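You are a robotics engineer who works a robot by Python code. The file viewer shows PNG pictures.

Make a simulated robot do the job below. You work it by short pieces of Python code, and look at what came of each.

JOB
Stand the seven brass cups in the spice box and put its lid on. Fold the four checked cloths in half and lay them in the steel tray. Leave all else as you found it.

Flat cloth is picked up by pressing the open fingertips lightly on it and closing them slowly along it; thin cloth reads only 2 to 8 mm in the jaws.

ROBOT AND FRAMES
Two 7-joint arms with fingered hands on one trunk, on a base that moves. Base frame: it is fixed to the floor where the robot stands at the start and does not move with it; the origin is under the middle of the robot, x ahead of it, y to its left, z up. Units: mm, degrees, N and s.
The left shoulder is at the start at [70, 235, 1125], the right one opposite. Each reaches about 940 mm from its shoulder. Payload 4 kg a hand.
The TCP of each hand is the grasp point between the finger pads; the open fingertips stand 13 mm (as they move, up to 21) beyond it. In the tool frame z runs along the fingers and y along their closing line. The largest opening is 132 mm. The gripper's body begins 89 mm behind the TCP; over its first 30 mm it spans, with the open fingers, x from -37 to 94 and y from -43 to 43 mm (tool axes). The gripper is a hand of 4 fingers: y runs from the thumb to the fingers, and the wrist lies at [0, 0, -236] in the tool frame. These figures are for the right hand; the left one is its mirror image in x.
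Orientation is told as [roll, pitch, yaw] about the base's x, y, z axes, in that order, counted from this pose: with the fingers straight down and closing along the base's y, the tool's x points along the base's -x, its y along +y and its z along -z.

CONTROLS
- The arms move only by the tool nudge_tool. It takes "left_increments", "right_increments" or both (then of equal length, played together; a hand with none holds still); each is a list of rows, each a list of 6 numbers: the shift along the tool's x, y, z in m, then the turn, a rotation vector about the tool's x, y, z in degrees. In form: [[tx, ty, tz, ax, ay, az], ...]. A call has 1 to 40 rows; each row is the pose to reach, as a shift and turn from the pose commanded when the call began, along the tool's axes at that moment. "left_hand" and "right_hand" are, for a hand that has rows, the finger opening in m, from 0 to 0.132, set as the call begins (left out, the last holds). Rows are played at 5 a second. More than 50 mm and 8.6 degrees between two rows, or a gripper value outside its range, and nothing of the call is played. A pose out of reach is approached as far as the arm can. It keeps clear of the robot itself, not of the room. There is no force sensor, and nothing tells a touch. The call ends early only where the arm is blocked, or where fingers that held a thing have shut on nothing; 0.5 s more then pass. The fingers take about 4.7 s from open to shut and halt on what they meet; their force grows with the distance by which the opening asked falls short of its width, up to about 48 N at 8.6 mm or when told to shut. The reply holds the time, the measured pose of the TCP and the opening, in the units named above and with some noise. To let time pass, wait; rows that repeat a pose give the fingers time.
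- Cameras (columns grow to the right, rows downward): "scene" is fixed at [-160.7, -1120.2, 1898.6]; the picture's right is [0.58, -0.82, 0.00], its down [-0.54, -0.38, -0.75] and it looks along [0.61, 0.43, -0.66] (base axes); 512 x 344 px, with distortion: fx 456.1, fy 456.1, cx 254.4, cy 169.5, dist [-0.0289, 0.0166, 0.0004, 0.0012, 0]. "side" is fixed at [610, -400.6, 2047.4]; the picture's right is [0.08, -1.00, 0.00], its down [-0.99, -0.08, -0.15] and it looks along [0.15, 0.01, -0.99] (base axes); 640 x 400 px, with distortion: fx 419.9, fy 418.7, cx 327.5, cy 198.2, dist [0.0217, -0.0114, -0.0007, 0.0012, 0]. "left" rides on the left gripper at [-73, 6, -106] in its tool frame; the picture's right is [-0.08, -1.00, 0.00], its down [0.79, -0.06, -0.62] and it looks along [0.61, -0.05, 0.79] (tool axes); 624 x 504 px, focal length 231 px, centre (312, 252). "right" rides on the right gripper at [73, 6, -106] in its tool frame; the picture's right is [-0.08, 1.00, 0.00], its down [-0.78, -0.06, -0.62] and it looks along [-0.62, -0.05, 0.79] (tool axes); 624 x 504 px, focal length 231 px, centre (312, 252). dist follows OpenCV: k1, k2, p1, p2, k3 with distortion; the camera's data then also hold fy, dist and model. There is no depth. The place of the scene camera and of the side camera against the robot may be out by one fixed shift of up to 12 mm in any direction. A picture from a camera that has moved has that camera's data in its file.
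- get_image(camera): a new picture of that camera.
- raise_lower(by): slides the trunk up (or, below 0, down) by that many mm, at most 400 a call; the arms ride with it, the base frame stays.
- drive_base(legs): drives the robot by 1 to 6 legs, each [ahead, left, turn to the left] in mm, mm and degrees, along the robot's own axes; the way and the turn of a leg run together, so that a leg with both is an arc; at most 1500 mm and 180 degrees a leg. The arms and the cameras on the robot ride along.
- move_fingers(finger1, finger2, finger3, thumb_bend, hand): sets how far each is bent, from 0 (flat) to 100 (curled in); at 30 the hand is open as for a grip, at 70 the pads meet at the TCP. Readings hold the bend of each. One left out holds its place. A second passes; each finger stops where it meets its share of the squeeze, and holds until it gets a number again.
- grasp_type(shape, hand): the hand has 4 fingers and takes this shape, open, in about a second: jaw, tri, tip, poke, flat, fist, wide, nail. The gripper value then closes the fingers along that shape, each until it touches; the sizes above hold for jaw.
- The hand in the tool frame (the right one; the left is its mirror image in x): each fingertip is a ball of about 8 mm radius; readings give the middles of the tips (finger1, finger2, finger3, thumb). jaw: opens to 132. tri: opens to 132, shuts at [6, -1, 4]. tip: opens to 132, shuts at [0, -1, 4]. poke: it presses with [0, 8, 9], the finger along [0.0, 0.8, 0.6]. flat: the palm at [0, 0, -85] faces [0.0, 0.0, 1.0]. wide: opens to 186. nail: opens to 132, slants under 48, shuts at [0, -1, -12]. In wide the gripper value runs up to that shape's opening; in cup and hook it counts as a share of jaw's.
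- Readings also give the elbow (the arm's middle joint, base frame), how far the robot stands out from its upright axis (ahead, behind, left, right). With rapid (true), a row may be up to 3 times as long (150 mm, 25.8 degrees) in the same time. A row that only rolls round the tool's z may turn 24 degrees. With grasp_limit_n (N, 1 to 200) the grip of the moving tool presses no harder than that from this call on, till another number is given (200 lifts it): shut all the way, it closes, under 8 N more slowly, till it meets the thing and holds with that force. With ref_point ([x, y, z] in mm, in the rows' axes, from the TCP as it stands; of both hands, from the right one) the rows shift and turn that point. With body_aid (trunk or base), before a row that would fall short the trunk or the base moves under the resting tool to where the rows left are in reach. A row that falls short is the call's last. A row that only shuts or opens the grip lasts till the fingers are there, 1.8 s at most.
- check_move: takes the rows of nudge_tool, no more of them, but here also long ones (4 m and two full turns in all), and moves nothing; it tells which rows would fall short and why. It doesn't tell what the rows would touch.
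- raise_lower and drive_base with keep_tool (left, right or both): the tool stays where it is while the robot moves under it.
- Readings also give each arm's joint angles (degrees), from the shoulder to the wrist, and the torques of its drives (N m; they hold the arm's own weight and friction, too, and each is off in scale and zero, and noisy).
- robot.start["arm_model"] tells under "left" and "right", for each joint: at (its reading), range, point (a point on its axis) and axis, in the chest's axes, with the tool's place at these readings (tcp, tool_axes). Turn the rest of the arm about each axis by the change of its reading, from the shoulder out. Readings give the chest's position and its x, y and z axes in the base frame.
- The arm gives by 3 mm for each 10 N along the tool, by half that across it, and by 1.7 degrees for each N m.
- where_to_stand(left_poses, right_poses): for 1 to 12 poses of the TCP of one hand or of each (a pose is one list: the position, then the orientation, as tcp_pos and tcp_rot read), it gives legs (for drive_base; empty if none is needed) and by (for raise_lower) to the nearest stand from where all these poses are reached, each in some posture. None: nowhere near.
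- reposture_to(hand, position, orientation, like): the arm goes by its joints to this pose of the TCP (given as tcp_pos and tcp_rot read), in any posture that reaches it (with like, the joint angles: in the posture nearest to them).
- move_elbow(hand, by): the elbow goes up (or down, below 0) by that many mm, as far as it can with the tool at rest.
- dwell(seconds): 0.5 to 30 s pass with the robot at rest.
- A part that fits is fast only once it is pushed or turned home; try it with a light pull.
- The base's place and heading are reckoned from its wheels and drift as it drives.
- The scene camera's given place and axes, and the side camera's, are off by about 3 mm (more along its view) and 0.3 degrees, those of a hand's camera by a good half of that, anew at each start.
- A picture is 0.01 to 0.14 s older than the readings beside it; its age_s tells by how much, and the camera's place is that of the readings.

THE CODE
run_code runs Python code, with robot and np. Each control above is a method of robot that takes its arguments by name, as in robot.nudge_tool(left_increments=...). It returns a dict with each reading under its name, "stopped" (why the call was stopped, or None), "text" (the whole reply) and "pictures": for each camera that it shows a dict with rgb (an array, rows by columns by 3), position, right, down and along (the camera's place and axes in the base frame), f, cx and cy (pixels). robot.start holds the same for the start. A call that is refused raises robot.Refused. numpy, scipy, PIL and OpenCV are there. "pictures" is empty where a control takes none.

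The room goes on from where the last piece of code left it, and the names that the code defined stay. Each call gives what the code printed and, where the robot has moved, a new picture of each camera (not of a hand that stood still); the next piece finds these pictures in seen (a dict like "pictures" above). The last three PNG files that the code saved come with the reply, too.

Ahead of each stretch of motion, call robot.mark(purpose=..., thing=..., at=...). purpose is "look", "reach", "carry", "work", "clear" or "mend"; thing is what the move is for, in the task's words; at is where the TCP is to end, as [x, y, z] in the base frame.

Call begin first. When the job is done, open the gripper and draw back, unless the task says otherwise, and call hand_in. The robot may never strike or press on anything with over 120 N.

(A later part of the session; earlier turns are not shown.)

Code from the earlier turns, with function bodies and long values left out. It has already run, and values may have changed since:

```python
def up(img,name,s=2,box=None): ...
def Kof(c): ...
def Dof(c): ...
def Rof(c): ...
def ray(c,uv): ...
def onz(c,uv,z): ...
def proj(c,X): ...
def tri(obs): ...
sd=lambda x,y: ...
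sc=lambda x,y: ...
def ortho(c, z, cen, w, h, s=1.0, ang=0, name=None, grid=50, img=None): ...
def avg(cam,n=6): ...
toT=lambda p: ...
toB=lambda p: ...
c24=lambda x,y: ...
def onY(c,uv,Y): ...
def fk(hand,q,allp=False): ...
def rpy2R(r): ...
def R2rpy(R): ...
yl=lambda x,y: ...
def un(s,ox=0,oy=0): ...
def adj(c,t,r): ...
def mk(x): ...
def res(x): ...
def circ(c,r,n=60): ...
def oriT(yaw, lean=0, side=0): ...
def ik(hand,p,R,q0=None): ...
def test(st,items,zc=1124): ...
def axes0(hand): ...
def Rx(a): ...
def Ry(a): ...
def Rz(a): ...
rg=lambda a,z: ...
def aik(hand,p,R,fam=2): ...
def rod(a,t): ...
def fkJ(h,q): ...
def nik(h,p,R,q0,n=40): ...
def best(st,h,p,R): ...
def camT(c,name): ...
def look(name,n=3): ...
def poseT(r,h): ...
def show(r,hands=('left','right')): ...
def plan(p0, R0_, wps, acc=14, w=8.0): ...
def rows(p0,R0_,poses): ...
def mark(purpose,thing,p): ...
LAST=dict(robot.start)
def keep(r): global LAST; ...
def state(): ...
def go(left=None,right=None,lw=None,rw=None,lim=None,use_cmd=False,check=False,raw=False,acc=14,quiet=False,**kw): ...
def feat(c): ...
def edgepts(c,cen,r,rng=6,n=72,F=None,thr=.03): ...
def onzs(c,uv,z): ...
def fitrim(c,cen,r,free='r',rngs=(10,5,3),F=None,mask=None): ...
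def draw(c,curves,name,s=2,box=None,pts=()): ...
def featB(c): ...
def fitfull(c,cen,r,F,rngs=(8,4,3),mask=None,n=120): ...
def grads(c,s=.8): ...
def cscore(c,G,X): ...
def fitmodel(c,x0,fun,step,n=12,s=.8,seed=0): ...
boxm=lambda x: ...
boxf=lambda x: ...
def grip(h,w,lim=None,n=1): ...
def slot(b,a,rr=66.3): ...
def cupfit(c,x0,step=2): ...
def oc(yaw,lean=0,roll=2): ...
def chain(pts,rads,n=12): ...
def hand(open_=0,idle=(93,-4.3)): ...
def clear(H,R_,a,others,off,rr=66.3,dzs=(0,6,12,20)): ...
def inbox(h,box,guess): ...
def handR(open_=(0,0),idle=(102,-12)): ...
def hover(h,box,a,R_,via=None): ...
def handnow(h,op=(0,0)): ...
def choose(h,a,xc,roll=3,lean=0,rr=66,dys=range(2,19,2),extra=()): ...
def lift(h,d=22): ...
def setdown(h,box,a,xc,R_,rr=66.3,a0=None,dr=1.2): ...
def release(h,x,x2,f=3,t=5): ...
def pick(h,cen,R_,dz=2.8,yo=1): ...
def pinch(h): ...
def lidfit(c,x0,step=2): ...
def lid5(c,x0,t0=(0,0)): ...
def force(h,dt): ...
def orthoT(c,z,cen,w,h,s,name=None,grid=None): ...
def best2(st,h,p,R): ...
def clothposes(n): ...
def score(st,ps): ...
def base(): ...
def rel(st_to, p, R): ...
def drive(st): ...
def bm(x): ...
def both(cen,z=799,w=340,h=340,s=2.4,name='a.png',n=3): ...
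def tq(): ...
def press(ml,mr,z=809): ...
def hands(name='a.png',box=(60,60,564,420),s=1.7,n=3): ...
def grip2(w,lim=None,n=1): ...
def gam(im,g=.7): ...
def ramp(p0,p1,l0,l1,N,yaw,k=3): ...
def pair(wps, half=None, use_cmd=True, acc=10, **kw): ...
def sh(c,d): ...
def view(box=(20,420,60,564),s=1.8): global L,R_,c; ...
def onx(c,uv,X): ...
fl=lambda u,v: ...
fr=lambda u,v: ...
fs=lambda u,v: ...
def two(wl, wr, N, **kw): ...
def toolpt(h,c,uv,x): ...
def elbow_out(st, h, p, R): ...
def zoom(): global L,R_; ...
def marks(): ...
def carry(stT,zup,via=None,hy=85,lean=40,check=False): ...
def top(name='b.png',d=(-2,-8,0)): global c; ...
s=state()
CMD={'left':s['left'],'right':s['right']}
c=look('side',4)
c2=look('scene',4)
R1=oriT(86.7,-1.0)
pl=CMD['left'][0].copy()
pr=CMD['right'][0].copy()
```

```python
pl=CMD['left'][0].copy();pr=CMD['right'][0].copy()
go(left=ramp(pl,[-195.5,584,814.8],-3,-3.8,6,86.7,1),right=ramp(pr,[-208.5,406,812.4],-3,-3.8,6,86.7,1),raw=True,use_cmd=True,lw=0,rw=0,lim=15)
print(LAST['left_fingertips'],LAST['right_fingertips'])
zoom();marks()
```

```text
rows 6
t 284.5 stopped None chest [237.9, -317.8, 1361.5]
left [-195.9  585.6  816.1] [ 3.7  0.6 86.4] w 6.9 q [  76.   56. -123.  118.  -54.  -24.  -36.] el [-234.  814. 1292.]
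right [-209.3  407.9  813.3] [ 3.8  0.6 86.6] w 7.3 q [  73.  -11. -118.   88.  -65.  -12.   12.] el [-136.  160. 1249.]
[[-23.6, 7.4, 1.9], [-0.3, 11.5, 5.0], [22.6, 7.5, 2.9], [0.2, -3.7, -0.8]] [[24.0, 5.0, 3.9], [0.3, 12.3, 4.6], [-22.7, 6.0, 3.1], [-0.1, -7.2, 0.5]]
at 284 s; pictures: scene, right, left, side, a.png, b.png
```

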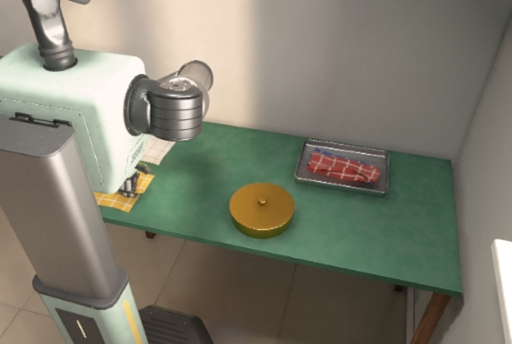

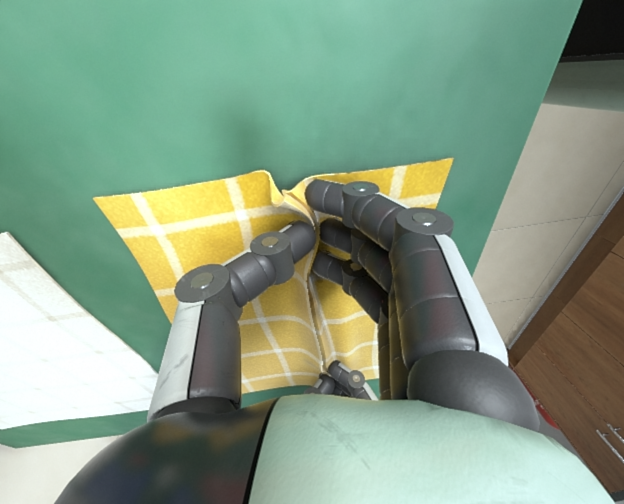

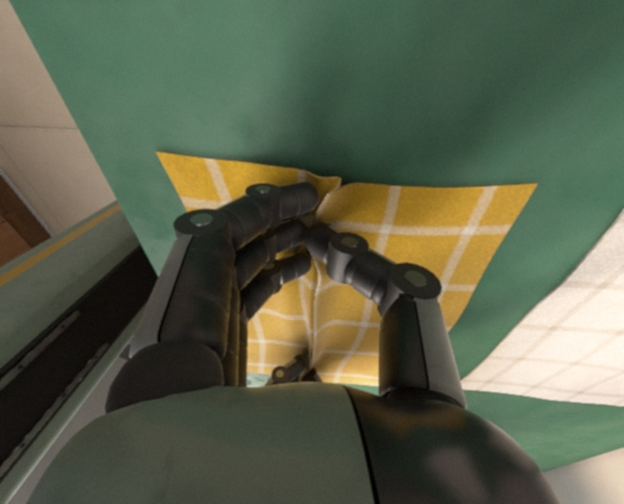

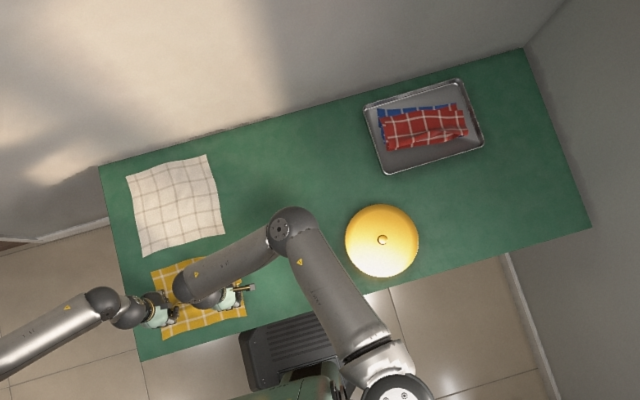

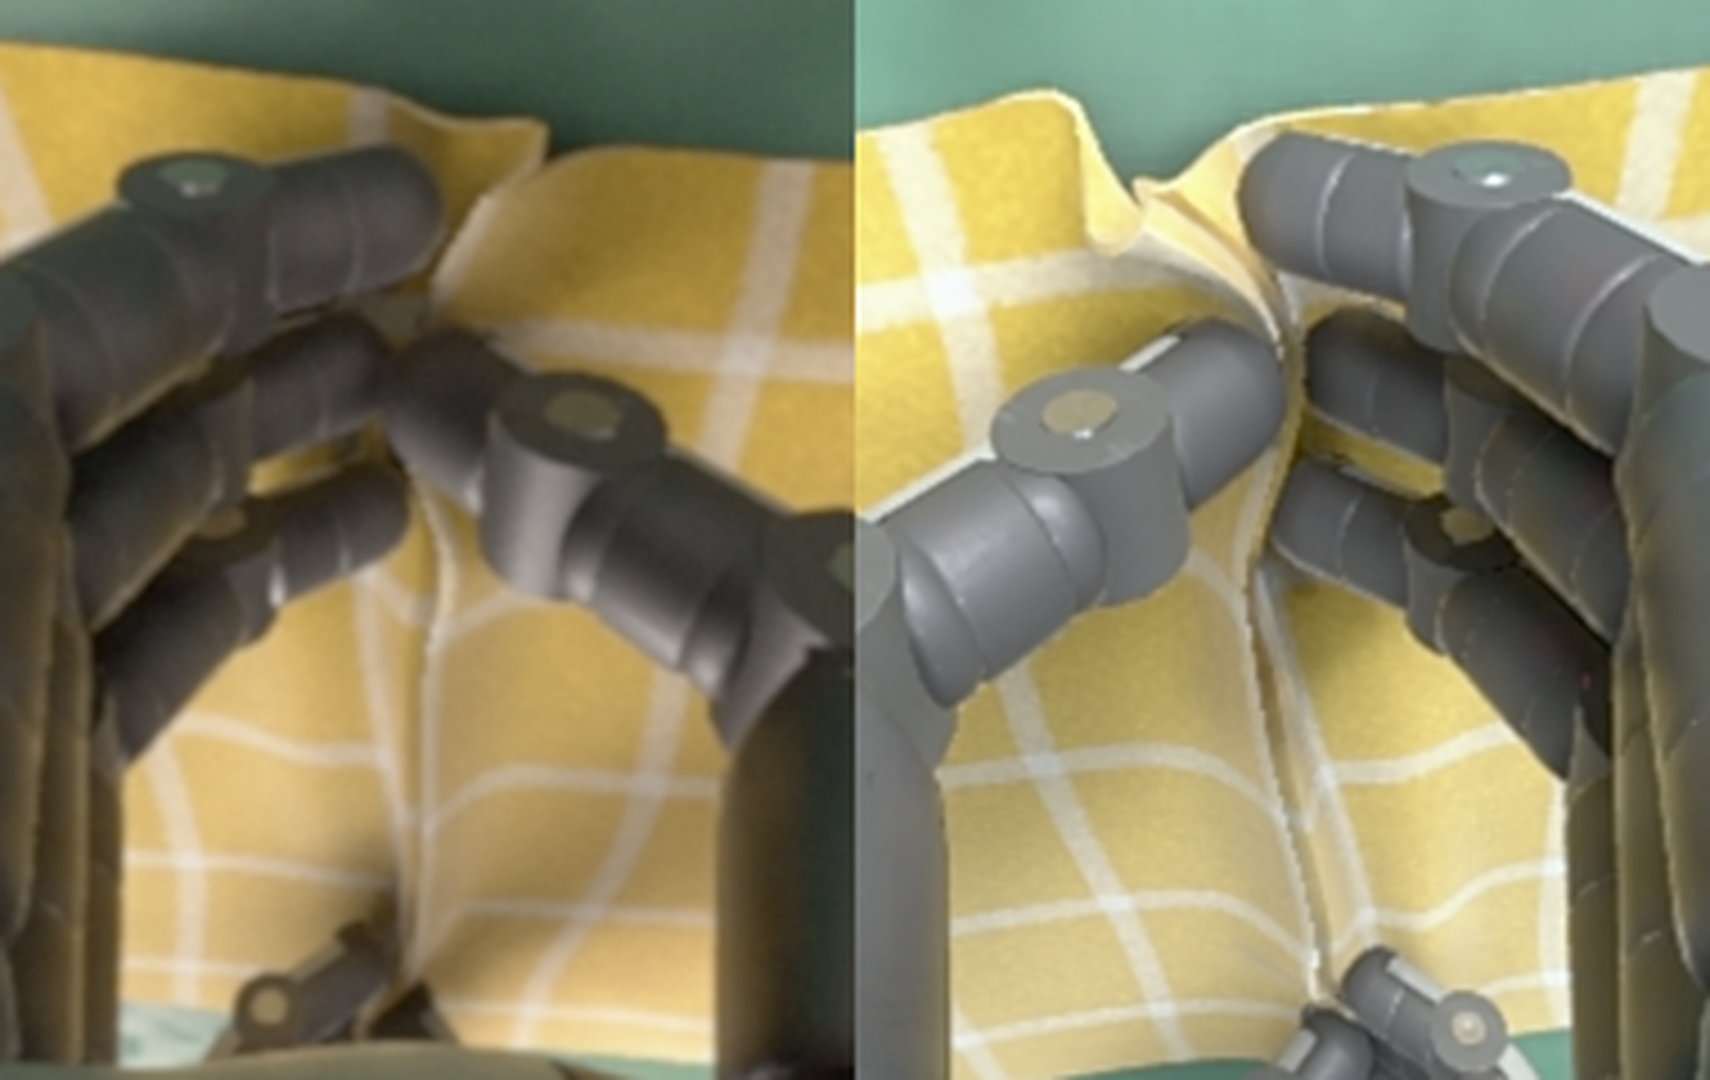

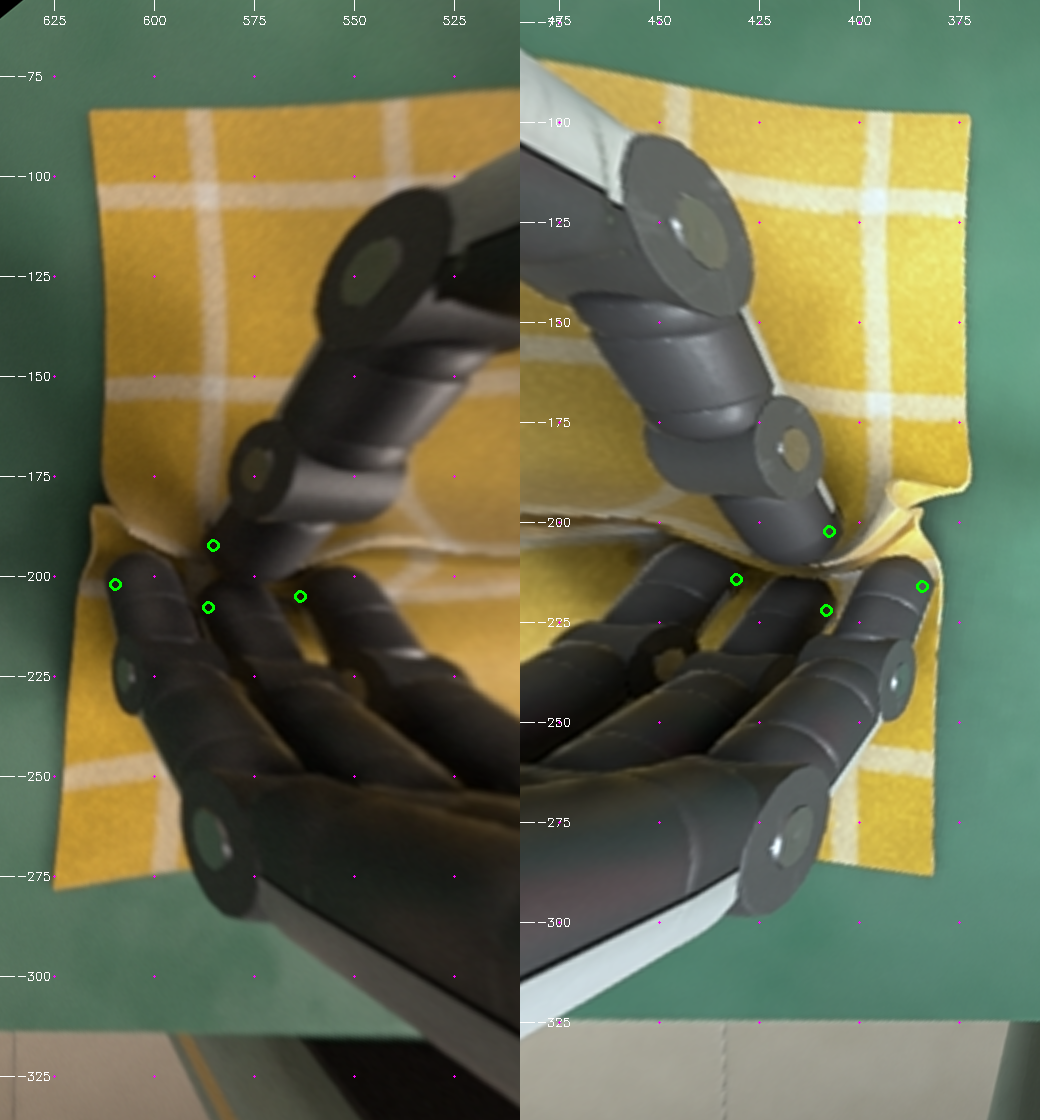

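```python
mark('work','yellow checked cloth',[-209,406,828])
pl=CMD['left'][0].copy();pr=CMD['right'][0].copy()
dz=[1.5,3,5,7.5,10.5,13,14]
go(left=[(pl+[0,0,d],CMD['left'][1]) for d in dz],right=[(pr+[0,0,d],CMD['right'][1]) for d in dz],raw=True,use_cmd=True)
print(LAST['left_fingertips'],LAST['right_fingertips'])
zoom();marks()
```

```text
rows 7
t 286.4 stopped None chest [238.3, -317.4, 1361.4]
left [-196.   585.6  828.8] [ 3.6  0.5 86.5] w 0.3 q [  77.   57. -122.  120.  -56.  -24.  -35.] el [-236.  818. 1298.]
right [-208.9  408.2  826.5] [ 3.8  0.7 86.7] w 4.3 q [  74.  -10. -117.   90.  -66.  -12.   13.] el [-132.  158. 1256.]
[[-22.8, 1.7, 1.8], [0.5, 10.7, 6.2], [22.9, 0.0, 1.9], [0.7, 0.2, -1.7]] [[22.6, 4.1, 2.0], [0.3, 11.9, 5.8], [-23.4, 2.5, 2.8], [0.2, -5.9, 1.0]]
at 286 s; pictures: scene, right, left, side, a.png, b.png
```

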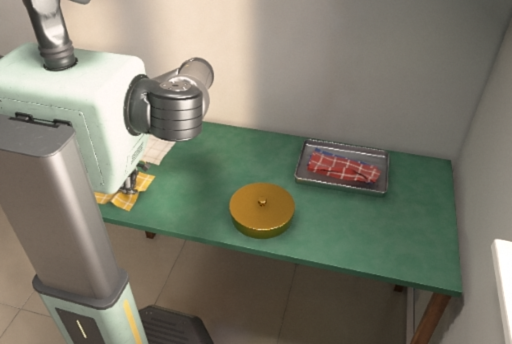

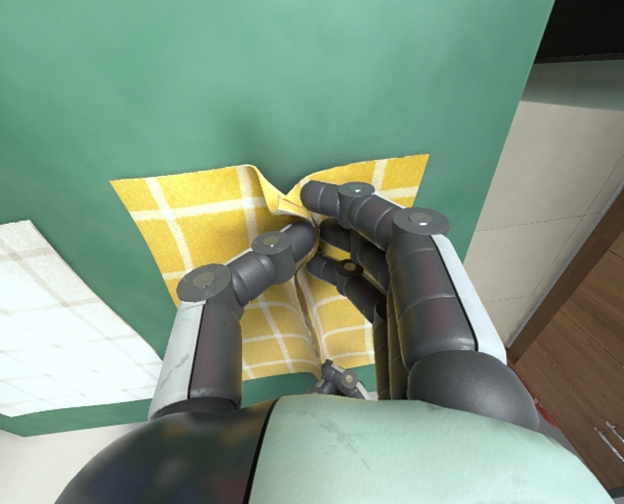

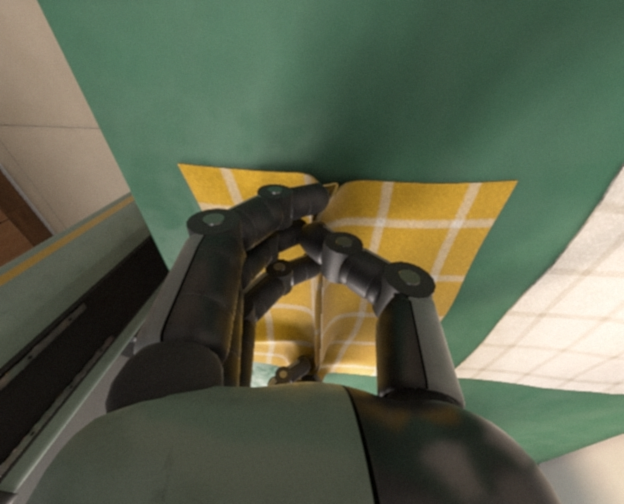

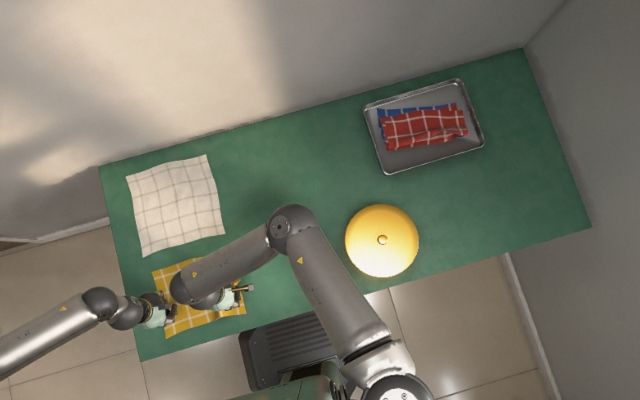

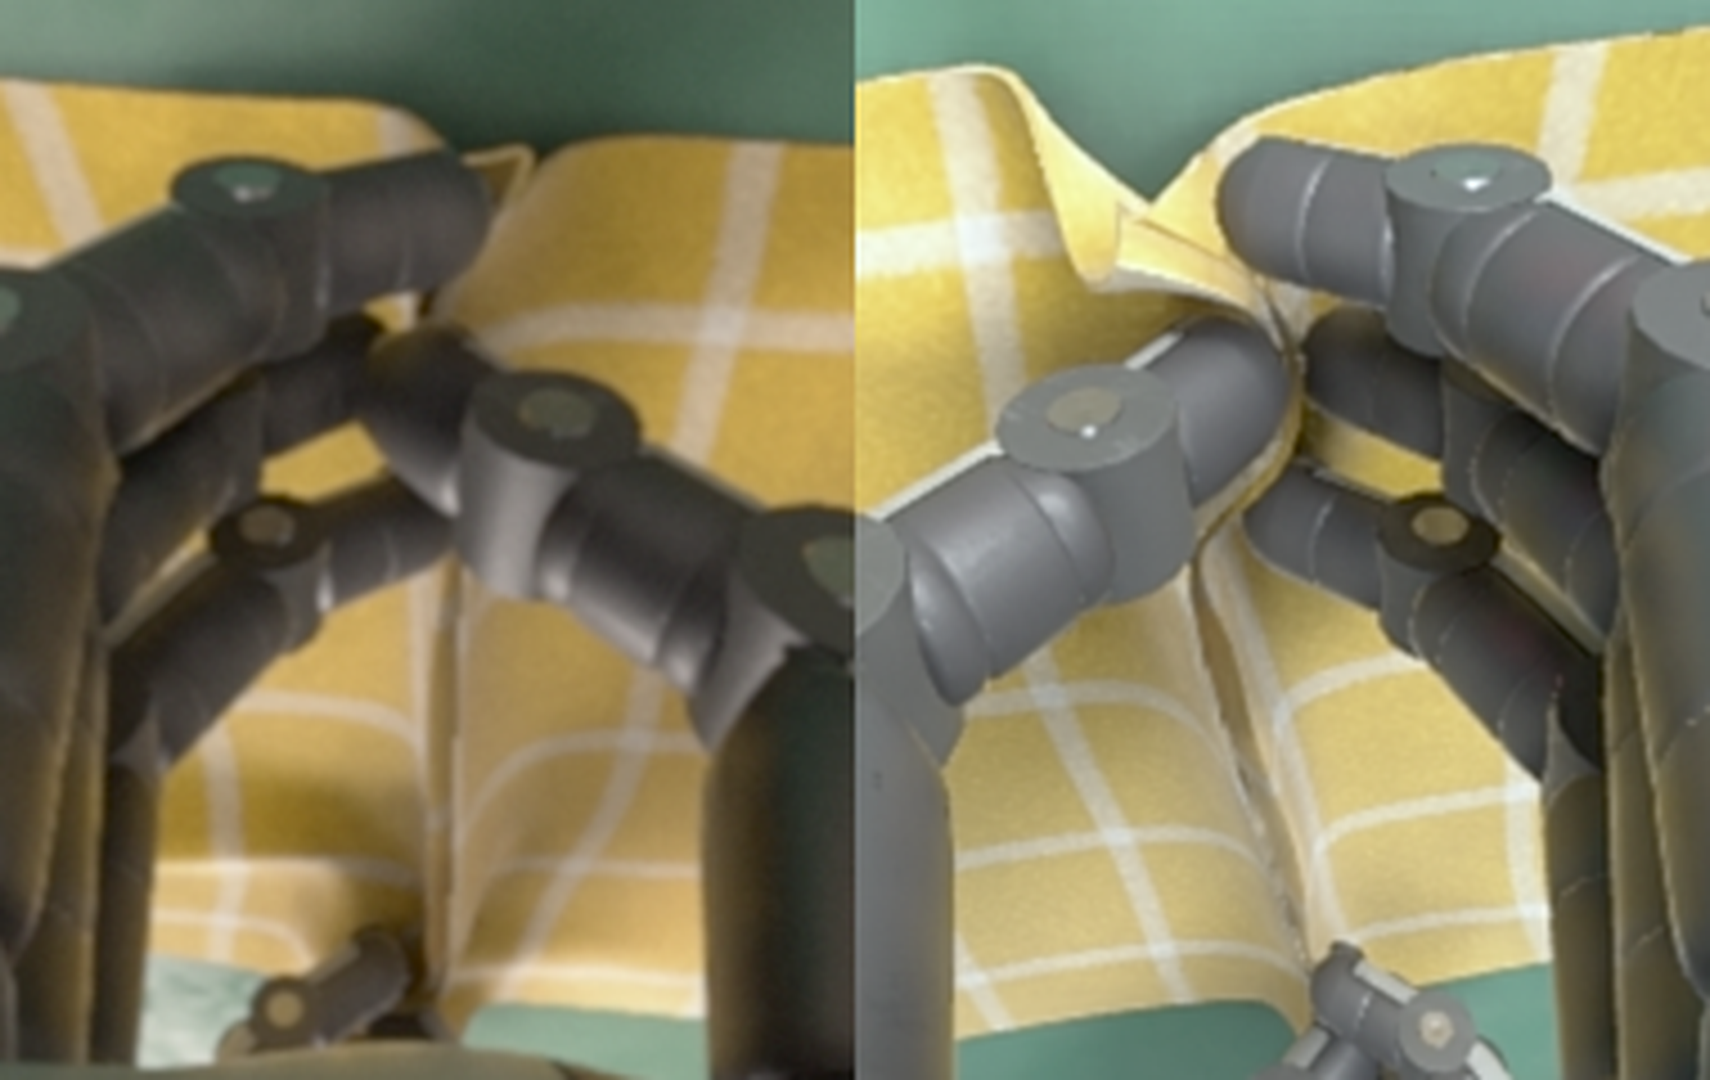

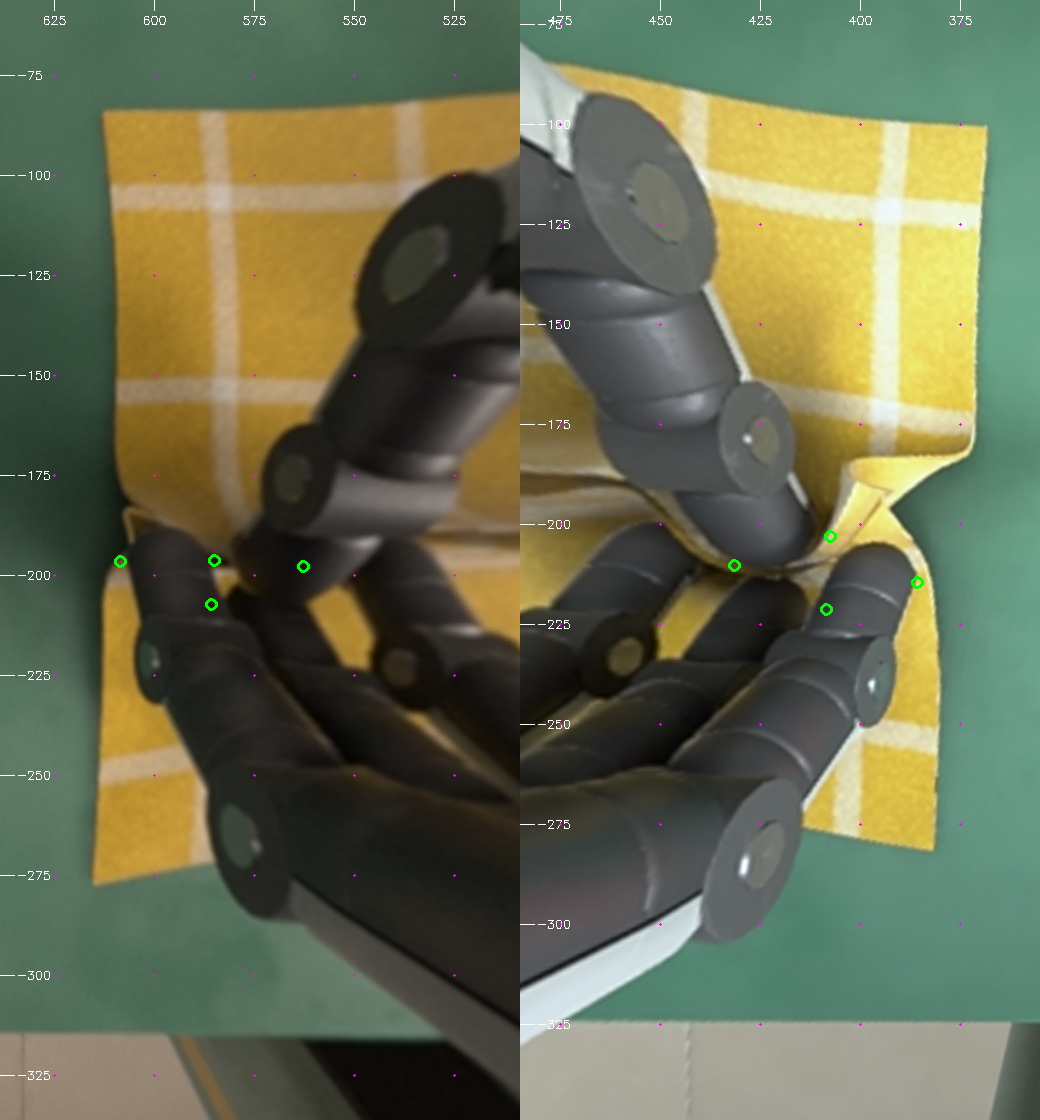

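```python
mark('mend','yellow checked cloth',[-208,406,822])
R2=oriT(86.7,3)
two([([-197,584,828],None),([-201,584,826],oriT(86.7,0)),([-206,584,825],R2)],[([-208.5,406,821],None),([-208.5,406,822],oriT(86.7,0)),([-208.5,406,822.5],R2)],12,lw=96,rw=96)
print(LAST['left_fingertips'],LAST['right_fingertips'])
zoom();marks()
```

```text
rows 12
t 290.1 stopped None chest [238.1, -317.6, 1361.4]
left [-206.1  585.6  824.2] [-3.2 -0.3 86.5] w 94.1 q [  74.   60. -124.  125.  -50.  -35.  -37.] el [-254.  829. 1291.]
right [-208.7  407.8  822.2] [-3.  -0.1 86.6] w 94.1 q [  74.  -12. -119.   93.  -66.  -20.   18.] el [-135.  167. 1254.]
[[-22.9, 55.0, 4.2], [0.8, 55.7, 5.0], [23.8, 54.8, 4.7], [0.2, -56.8, 3.1]] [[23.2, 56.0, 6.2], [0.5, 55.9, 6.0], [-22.8, 56.2, 5.0], [-0.1, -56.5, 3.7]]
at 290 s; pictures: scene, right, left, side, a.png, b.png
```

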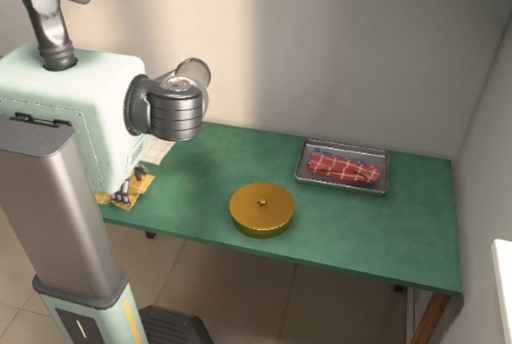

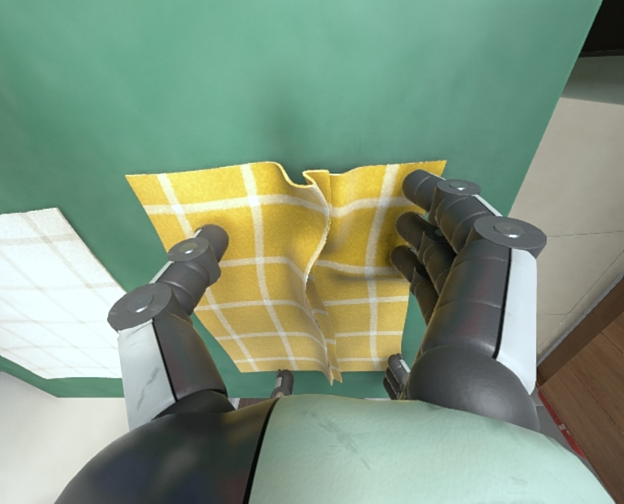

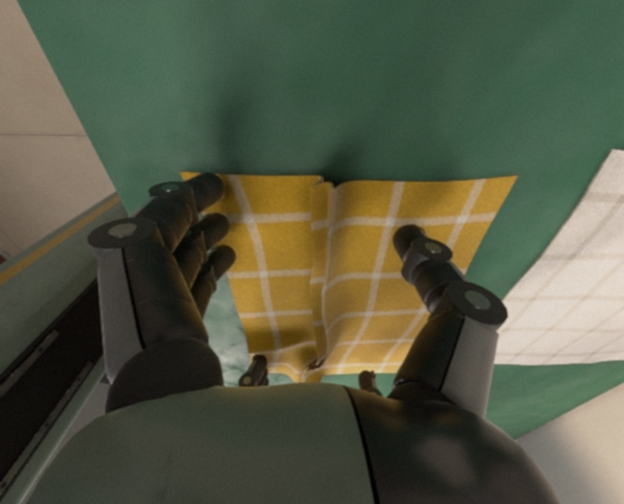

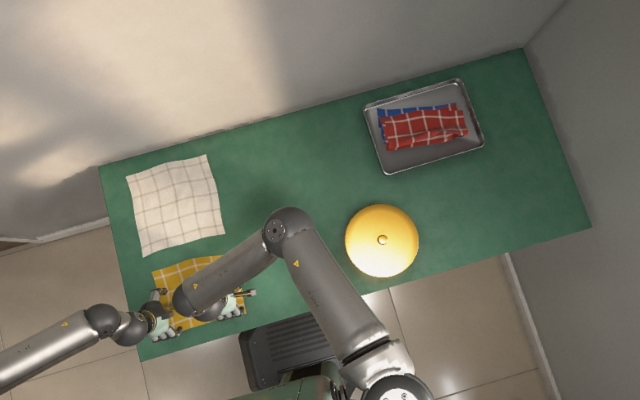

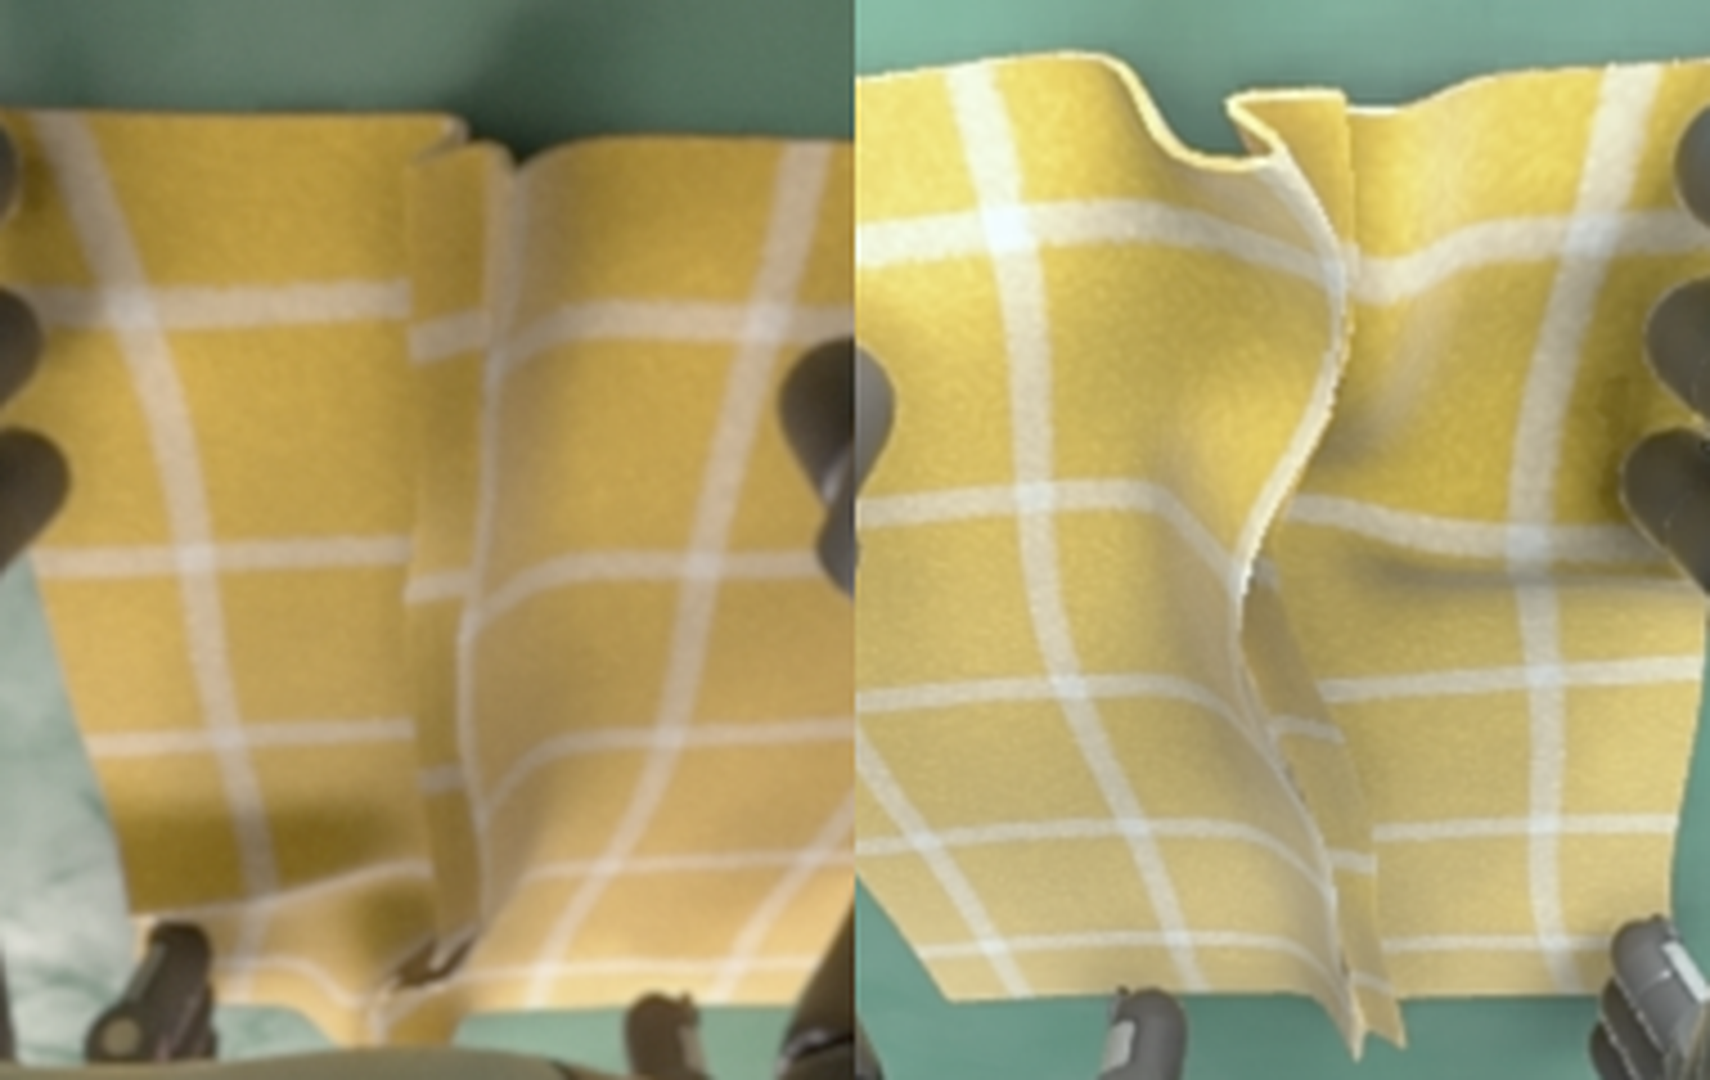

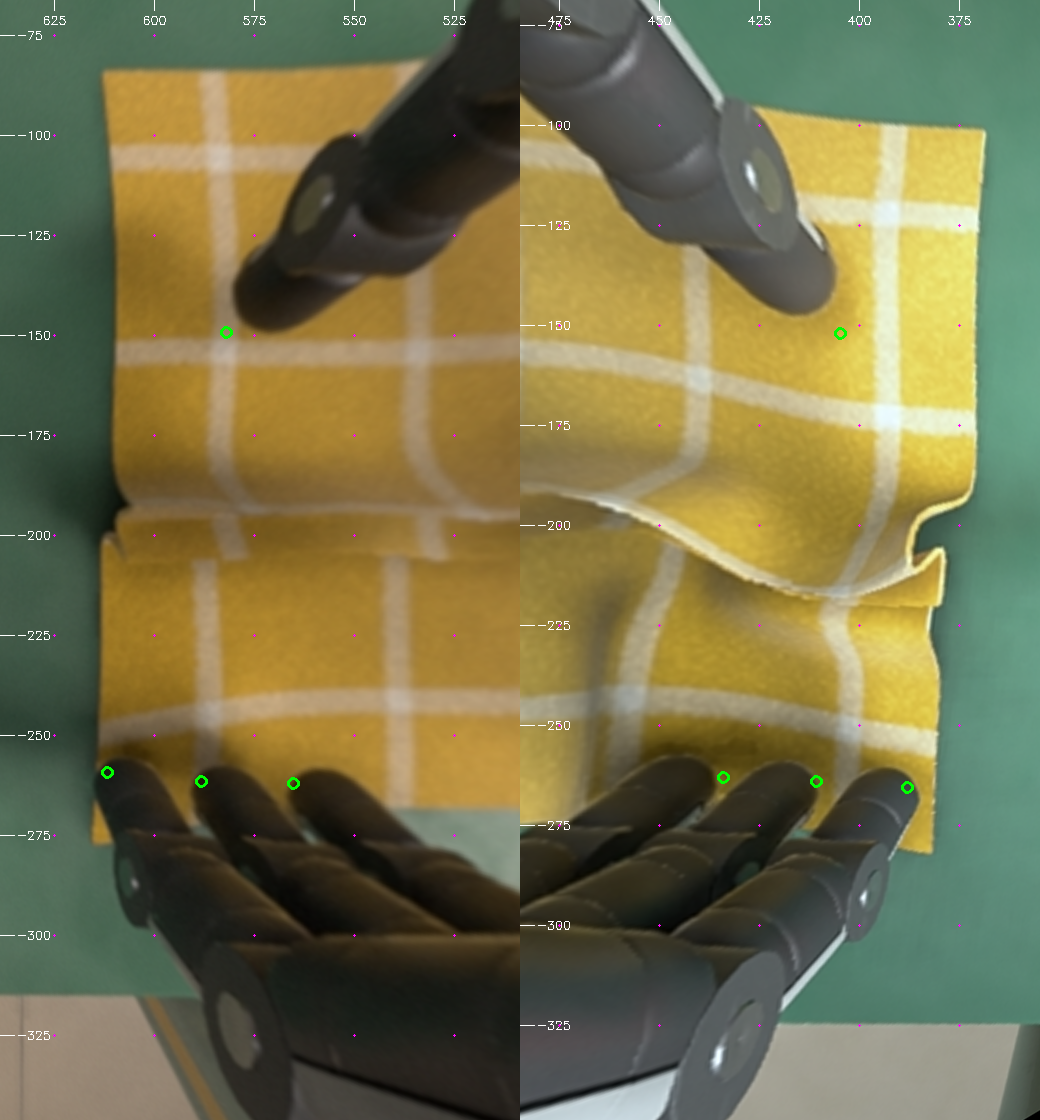

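```python
mark('mend','yellow checked cloth',[-235,403,815])
two([([-202,576,819],R2),([-203,576,815.3],R2),([-218,579,815.3],R2),([-233,581,815.3],R2)],[([-205,407,816.5],R2),([-206,407,812.8],R2),([-221,405.5,812.8],R2),([-236,404,812.8],R2)],10)
print(LAST['left_fingertips'],LAST['right_fingertips'])
view();marks()
```

```text
rows 10
t 292.6 stopped None chest [238.9, -317.8, 1361.5]
left [-229.6  582.1  818.1] [-2.8  0.1 87. ] w 95.0 q [  69.   62. -122.  126.  -49.  -38.  -38.] el [-267.  834. 1280.]
right [-233.9  406.6  815.8] [-2.5 -0.3 86.4] w 95.4 q [  72.  -13. -119.   95.  -67.  -22.   21.] el [-140.  170. 1244.]
[[-23.1, 56.0, 5.8], [-0.1, 61.3, 5.5], [22.6, 51.7, 5.8], [0.2, -56.8, 3.1]] [[23.1, 55.8, 5.2], [0.6, 58.0, 4.1], [-22.5, 51.7, 6.5], [-0.1, -56.5, 3.7]]
at 293 s; pictures: scene, right, left, side, a.png, b.png
```

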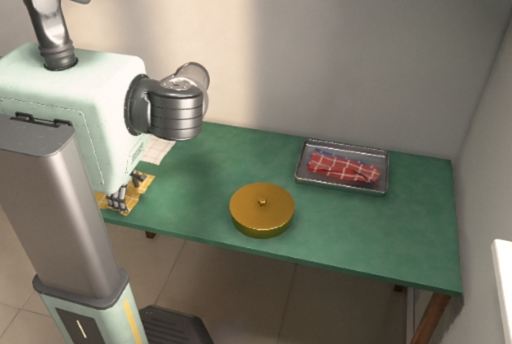

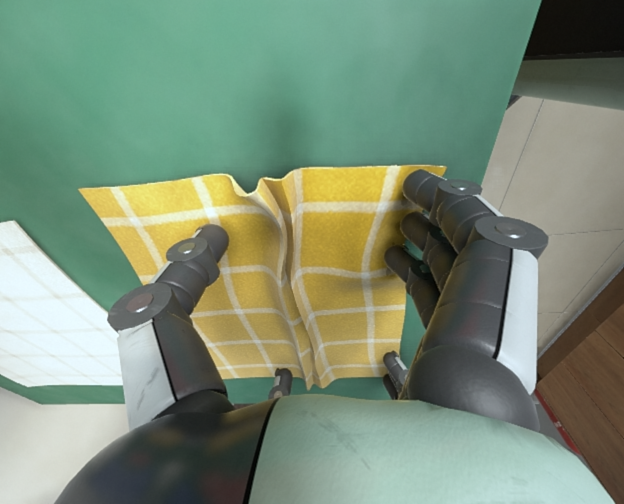

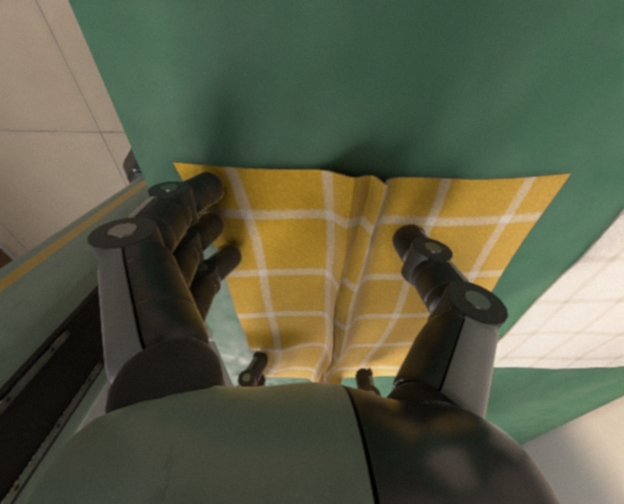

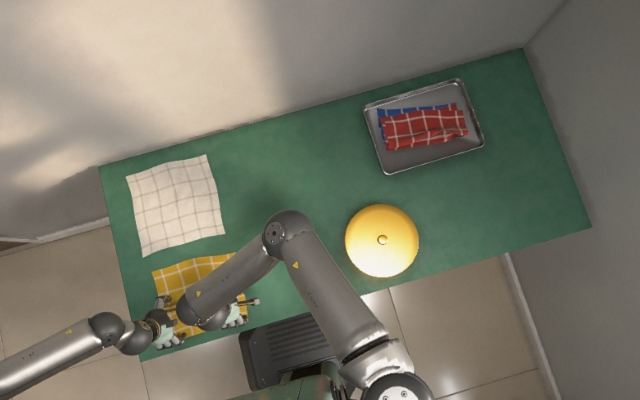

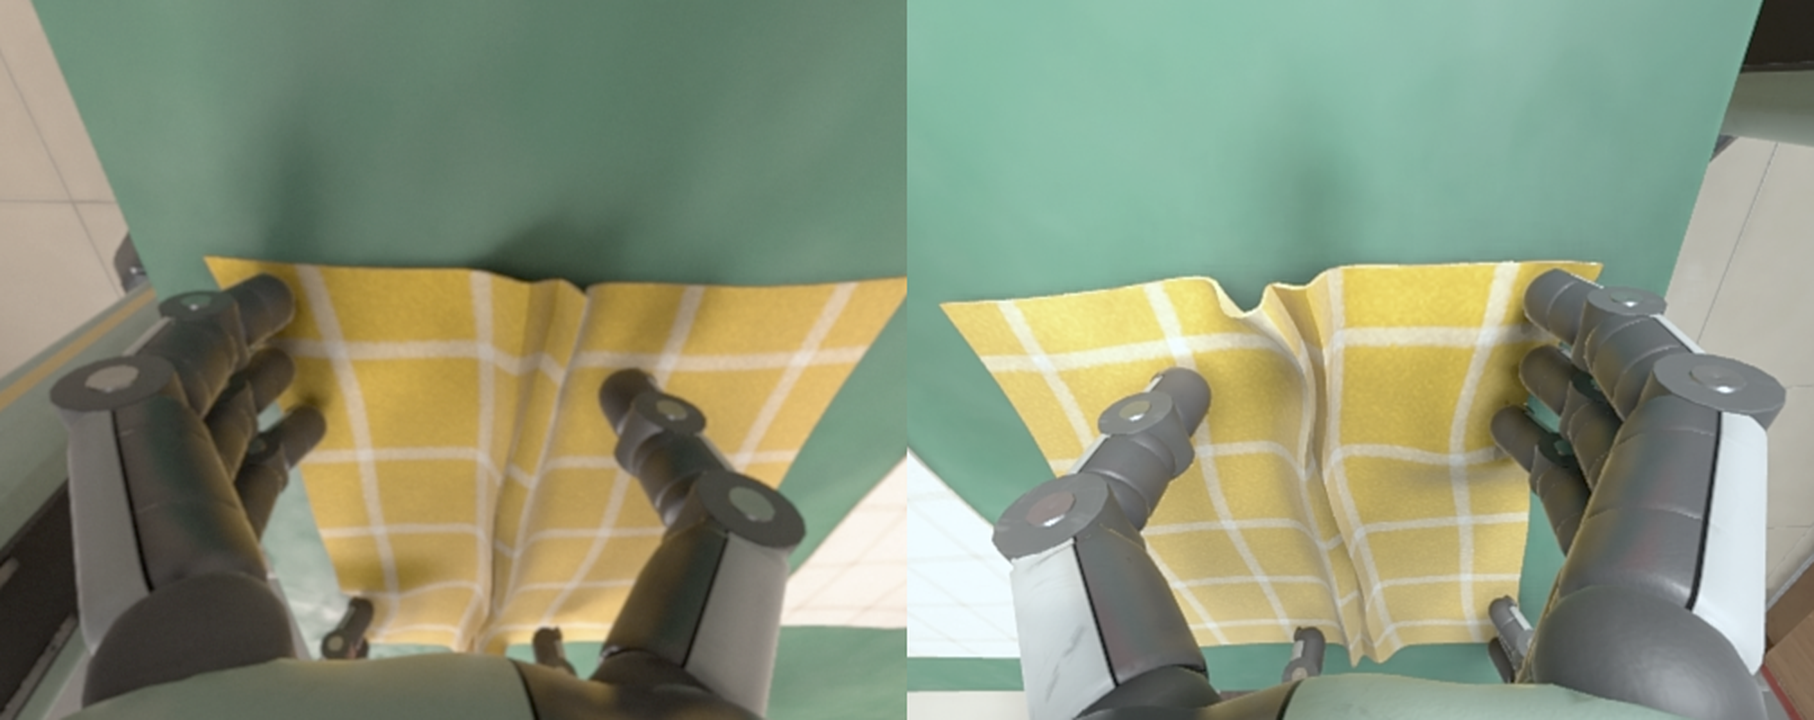

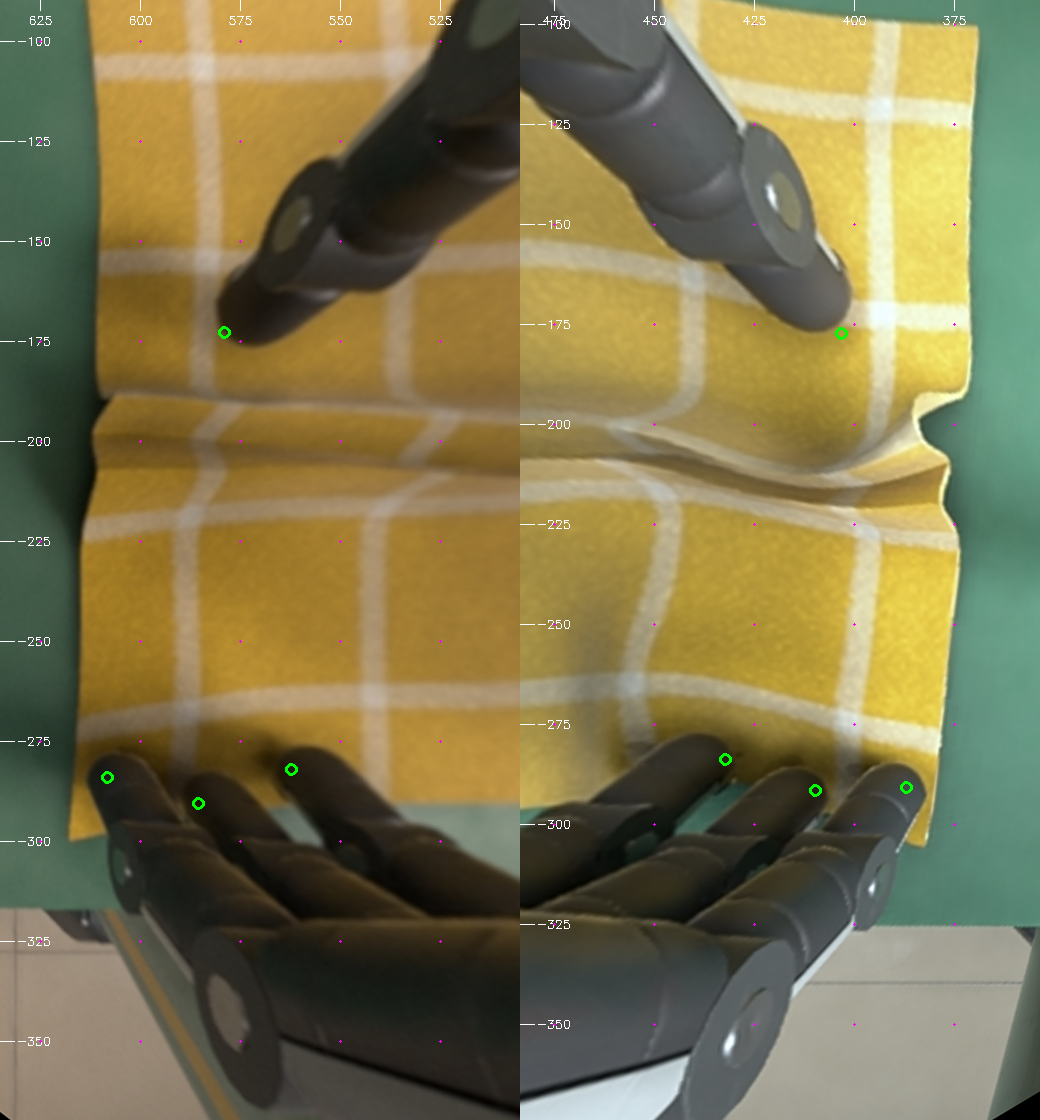

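```python
two([([-243,581,815.6],R2)],[([-253,403.5,813.1],R2)],4)
print(LAST['left_fingertips'],LAST['right_fingertips'])
zoom();marks()
```

```text
rows 4
t 293.9 stopped None chest [238.4, -318.0, 1361.5]
left [-241.4  582.2  817.8] [-2.8 -0.2 86.5] w 96.4 q [  68.   62. -122.  128.  -49.  -40.  -38.] el [-270.  835. 1278.]
right [-251.3  405.5  815.7] [-2.5  0.  86.8] w 94.1 q [  71.  -14. -120.   96.  -68.  -24.   23.] el [-143.  175. 1240.]
[[-23.1, 56.0, 5.8], [-1.1, 52.4, 5.8], [23.2, 57.9, 4.6], [0.2, -56.8, 3.1]] [[22.6, 54.6, 4.3], [0.2, 53.8, 4.6], [-23.4, 57.1, 4.1], [0.3, -58.2, 4.1]]
at 294 s; pictures: scene, right, left, side, a.png, b.png
```

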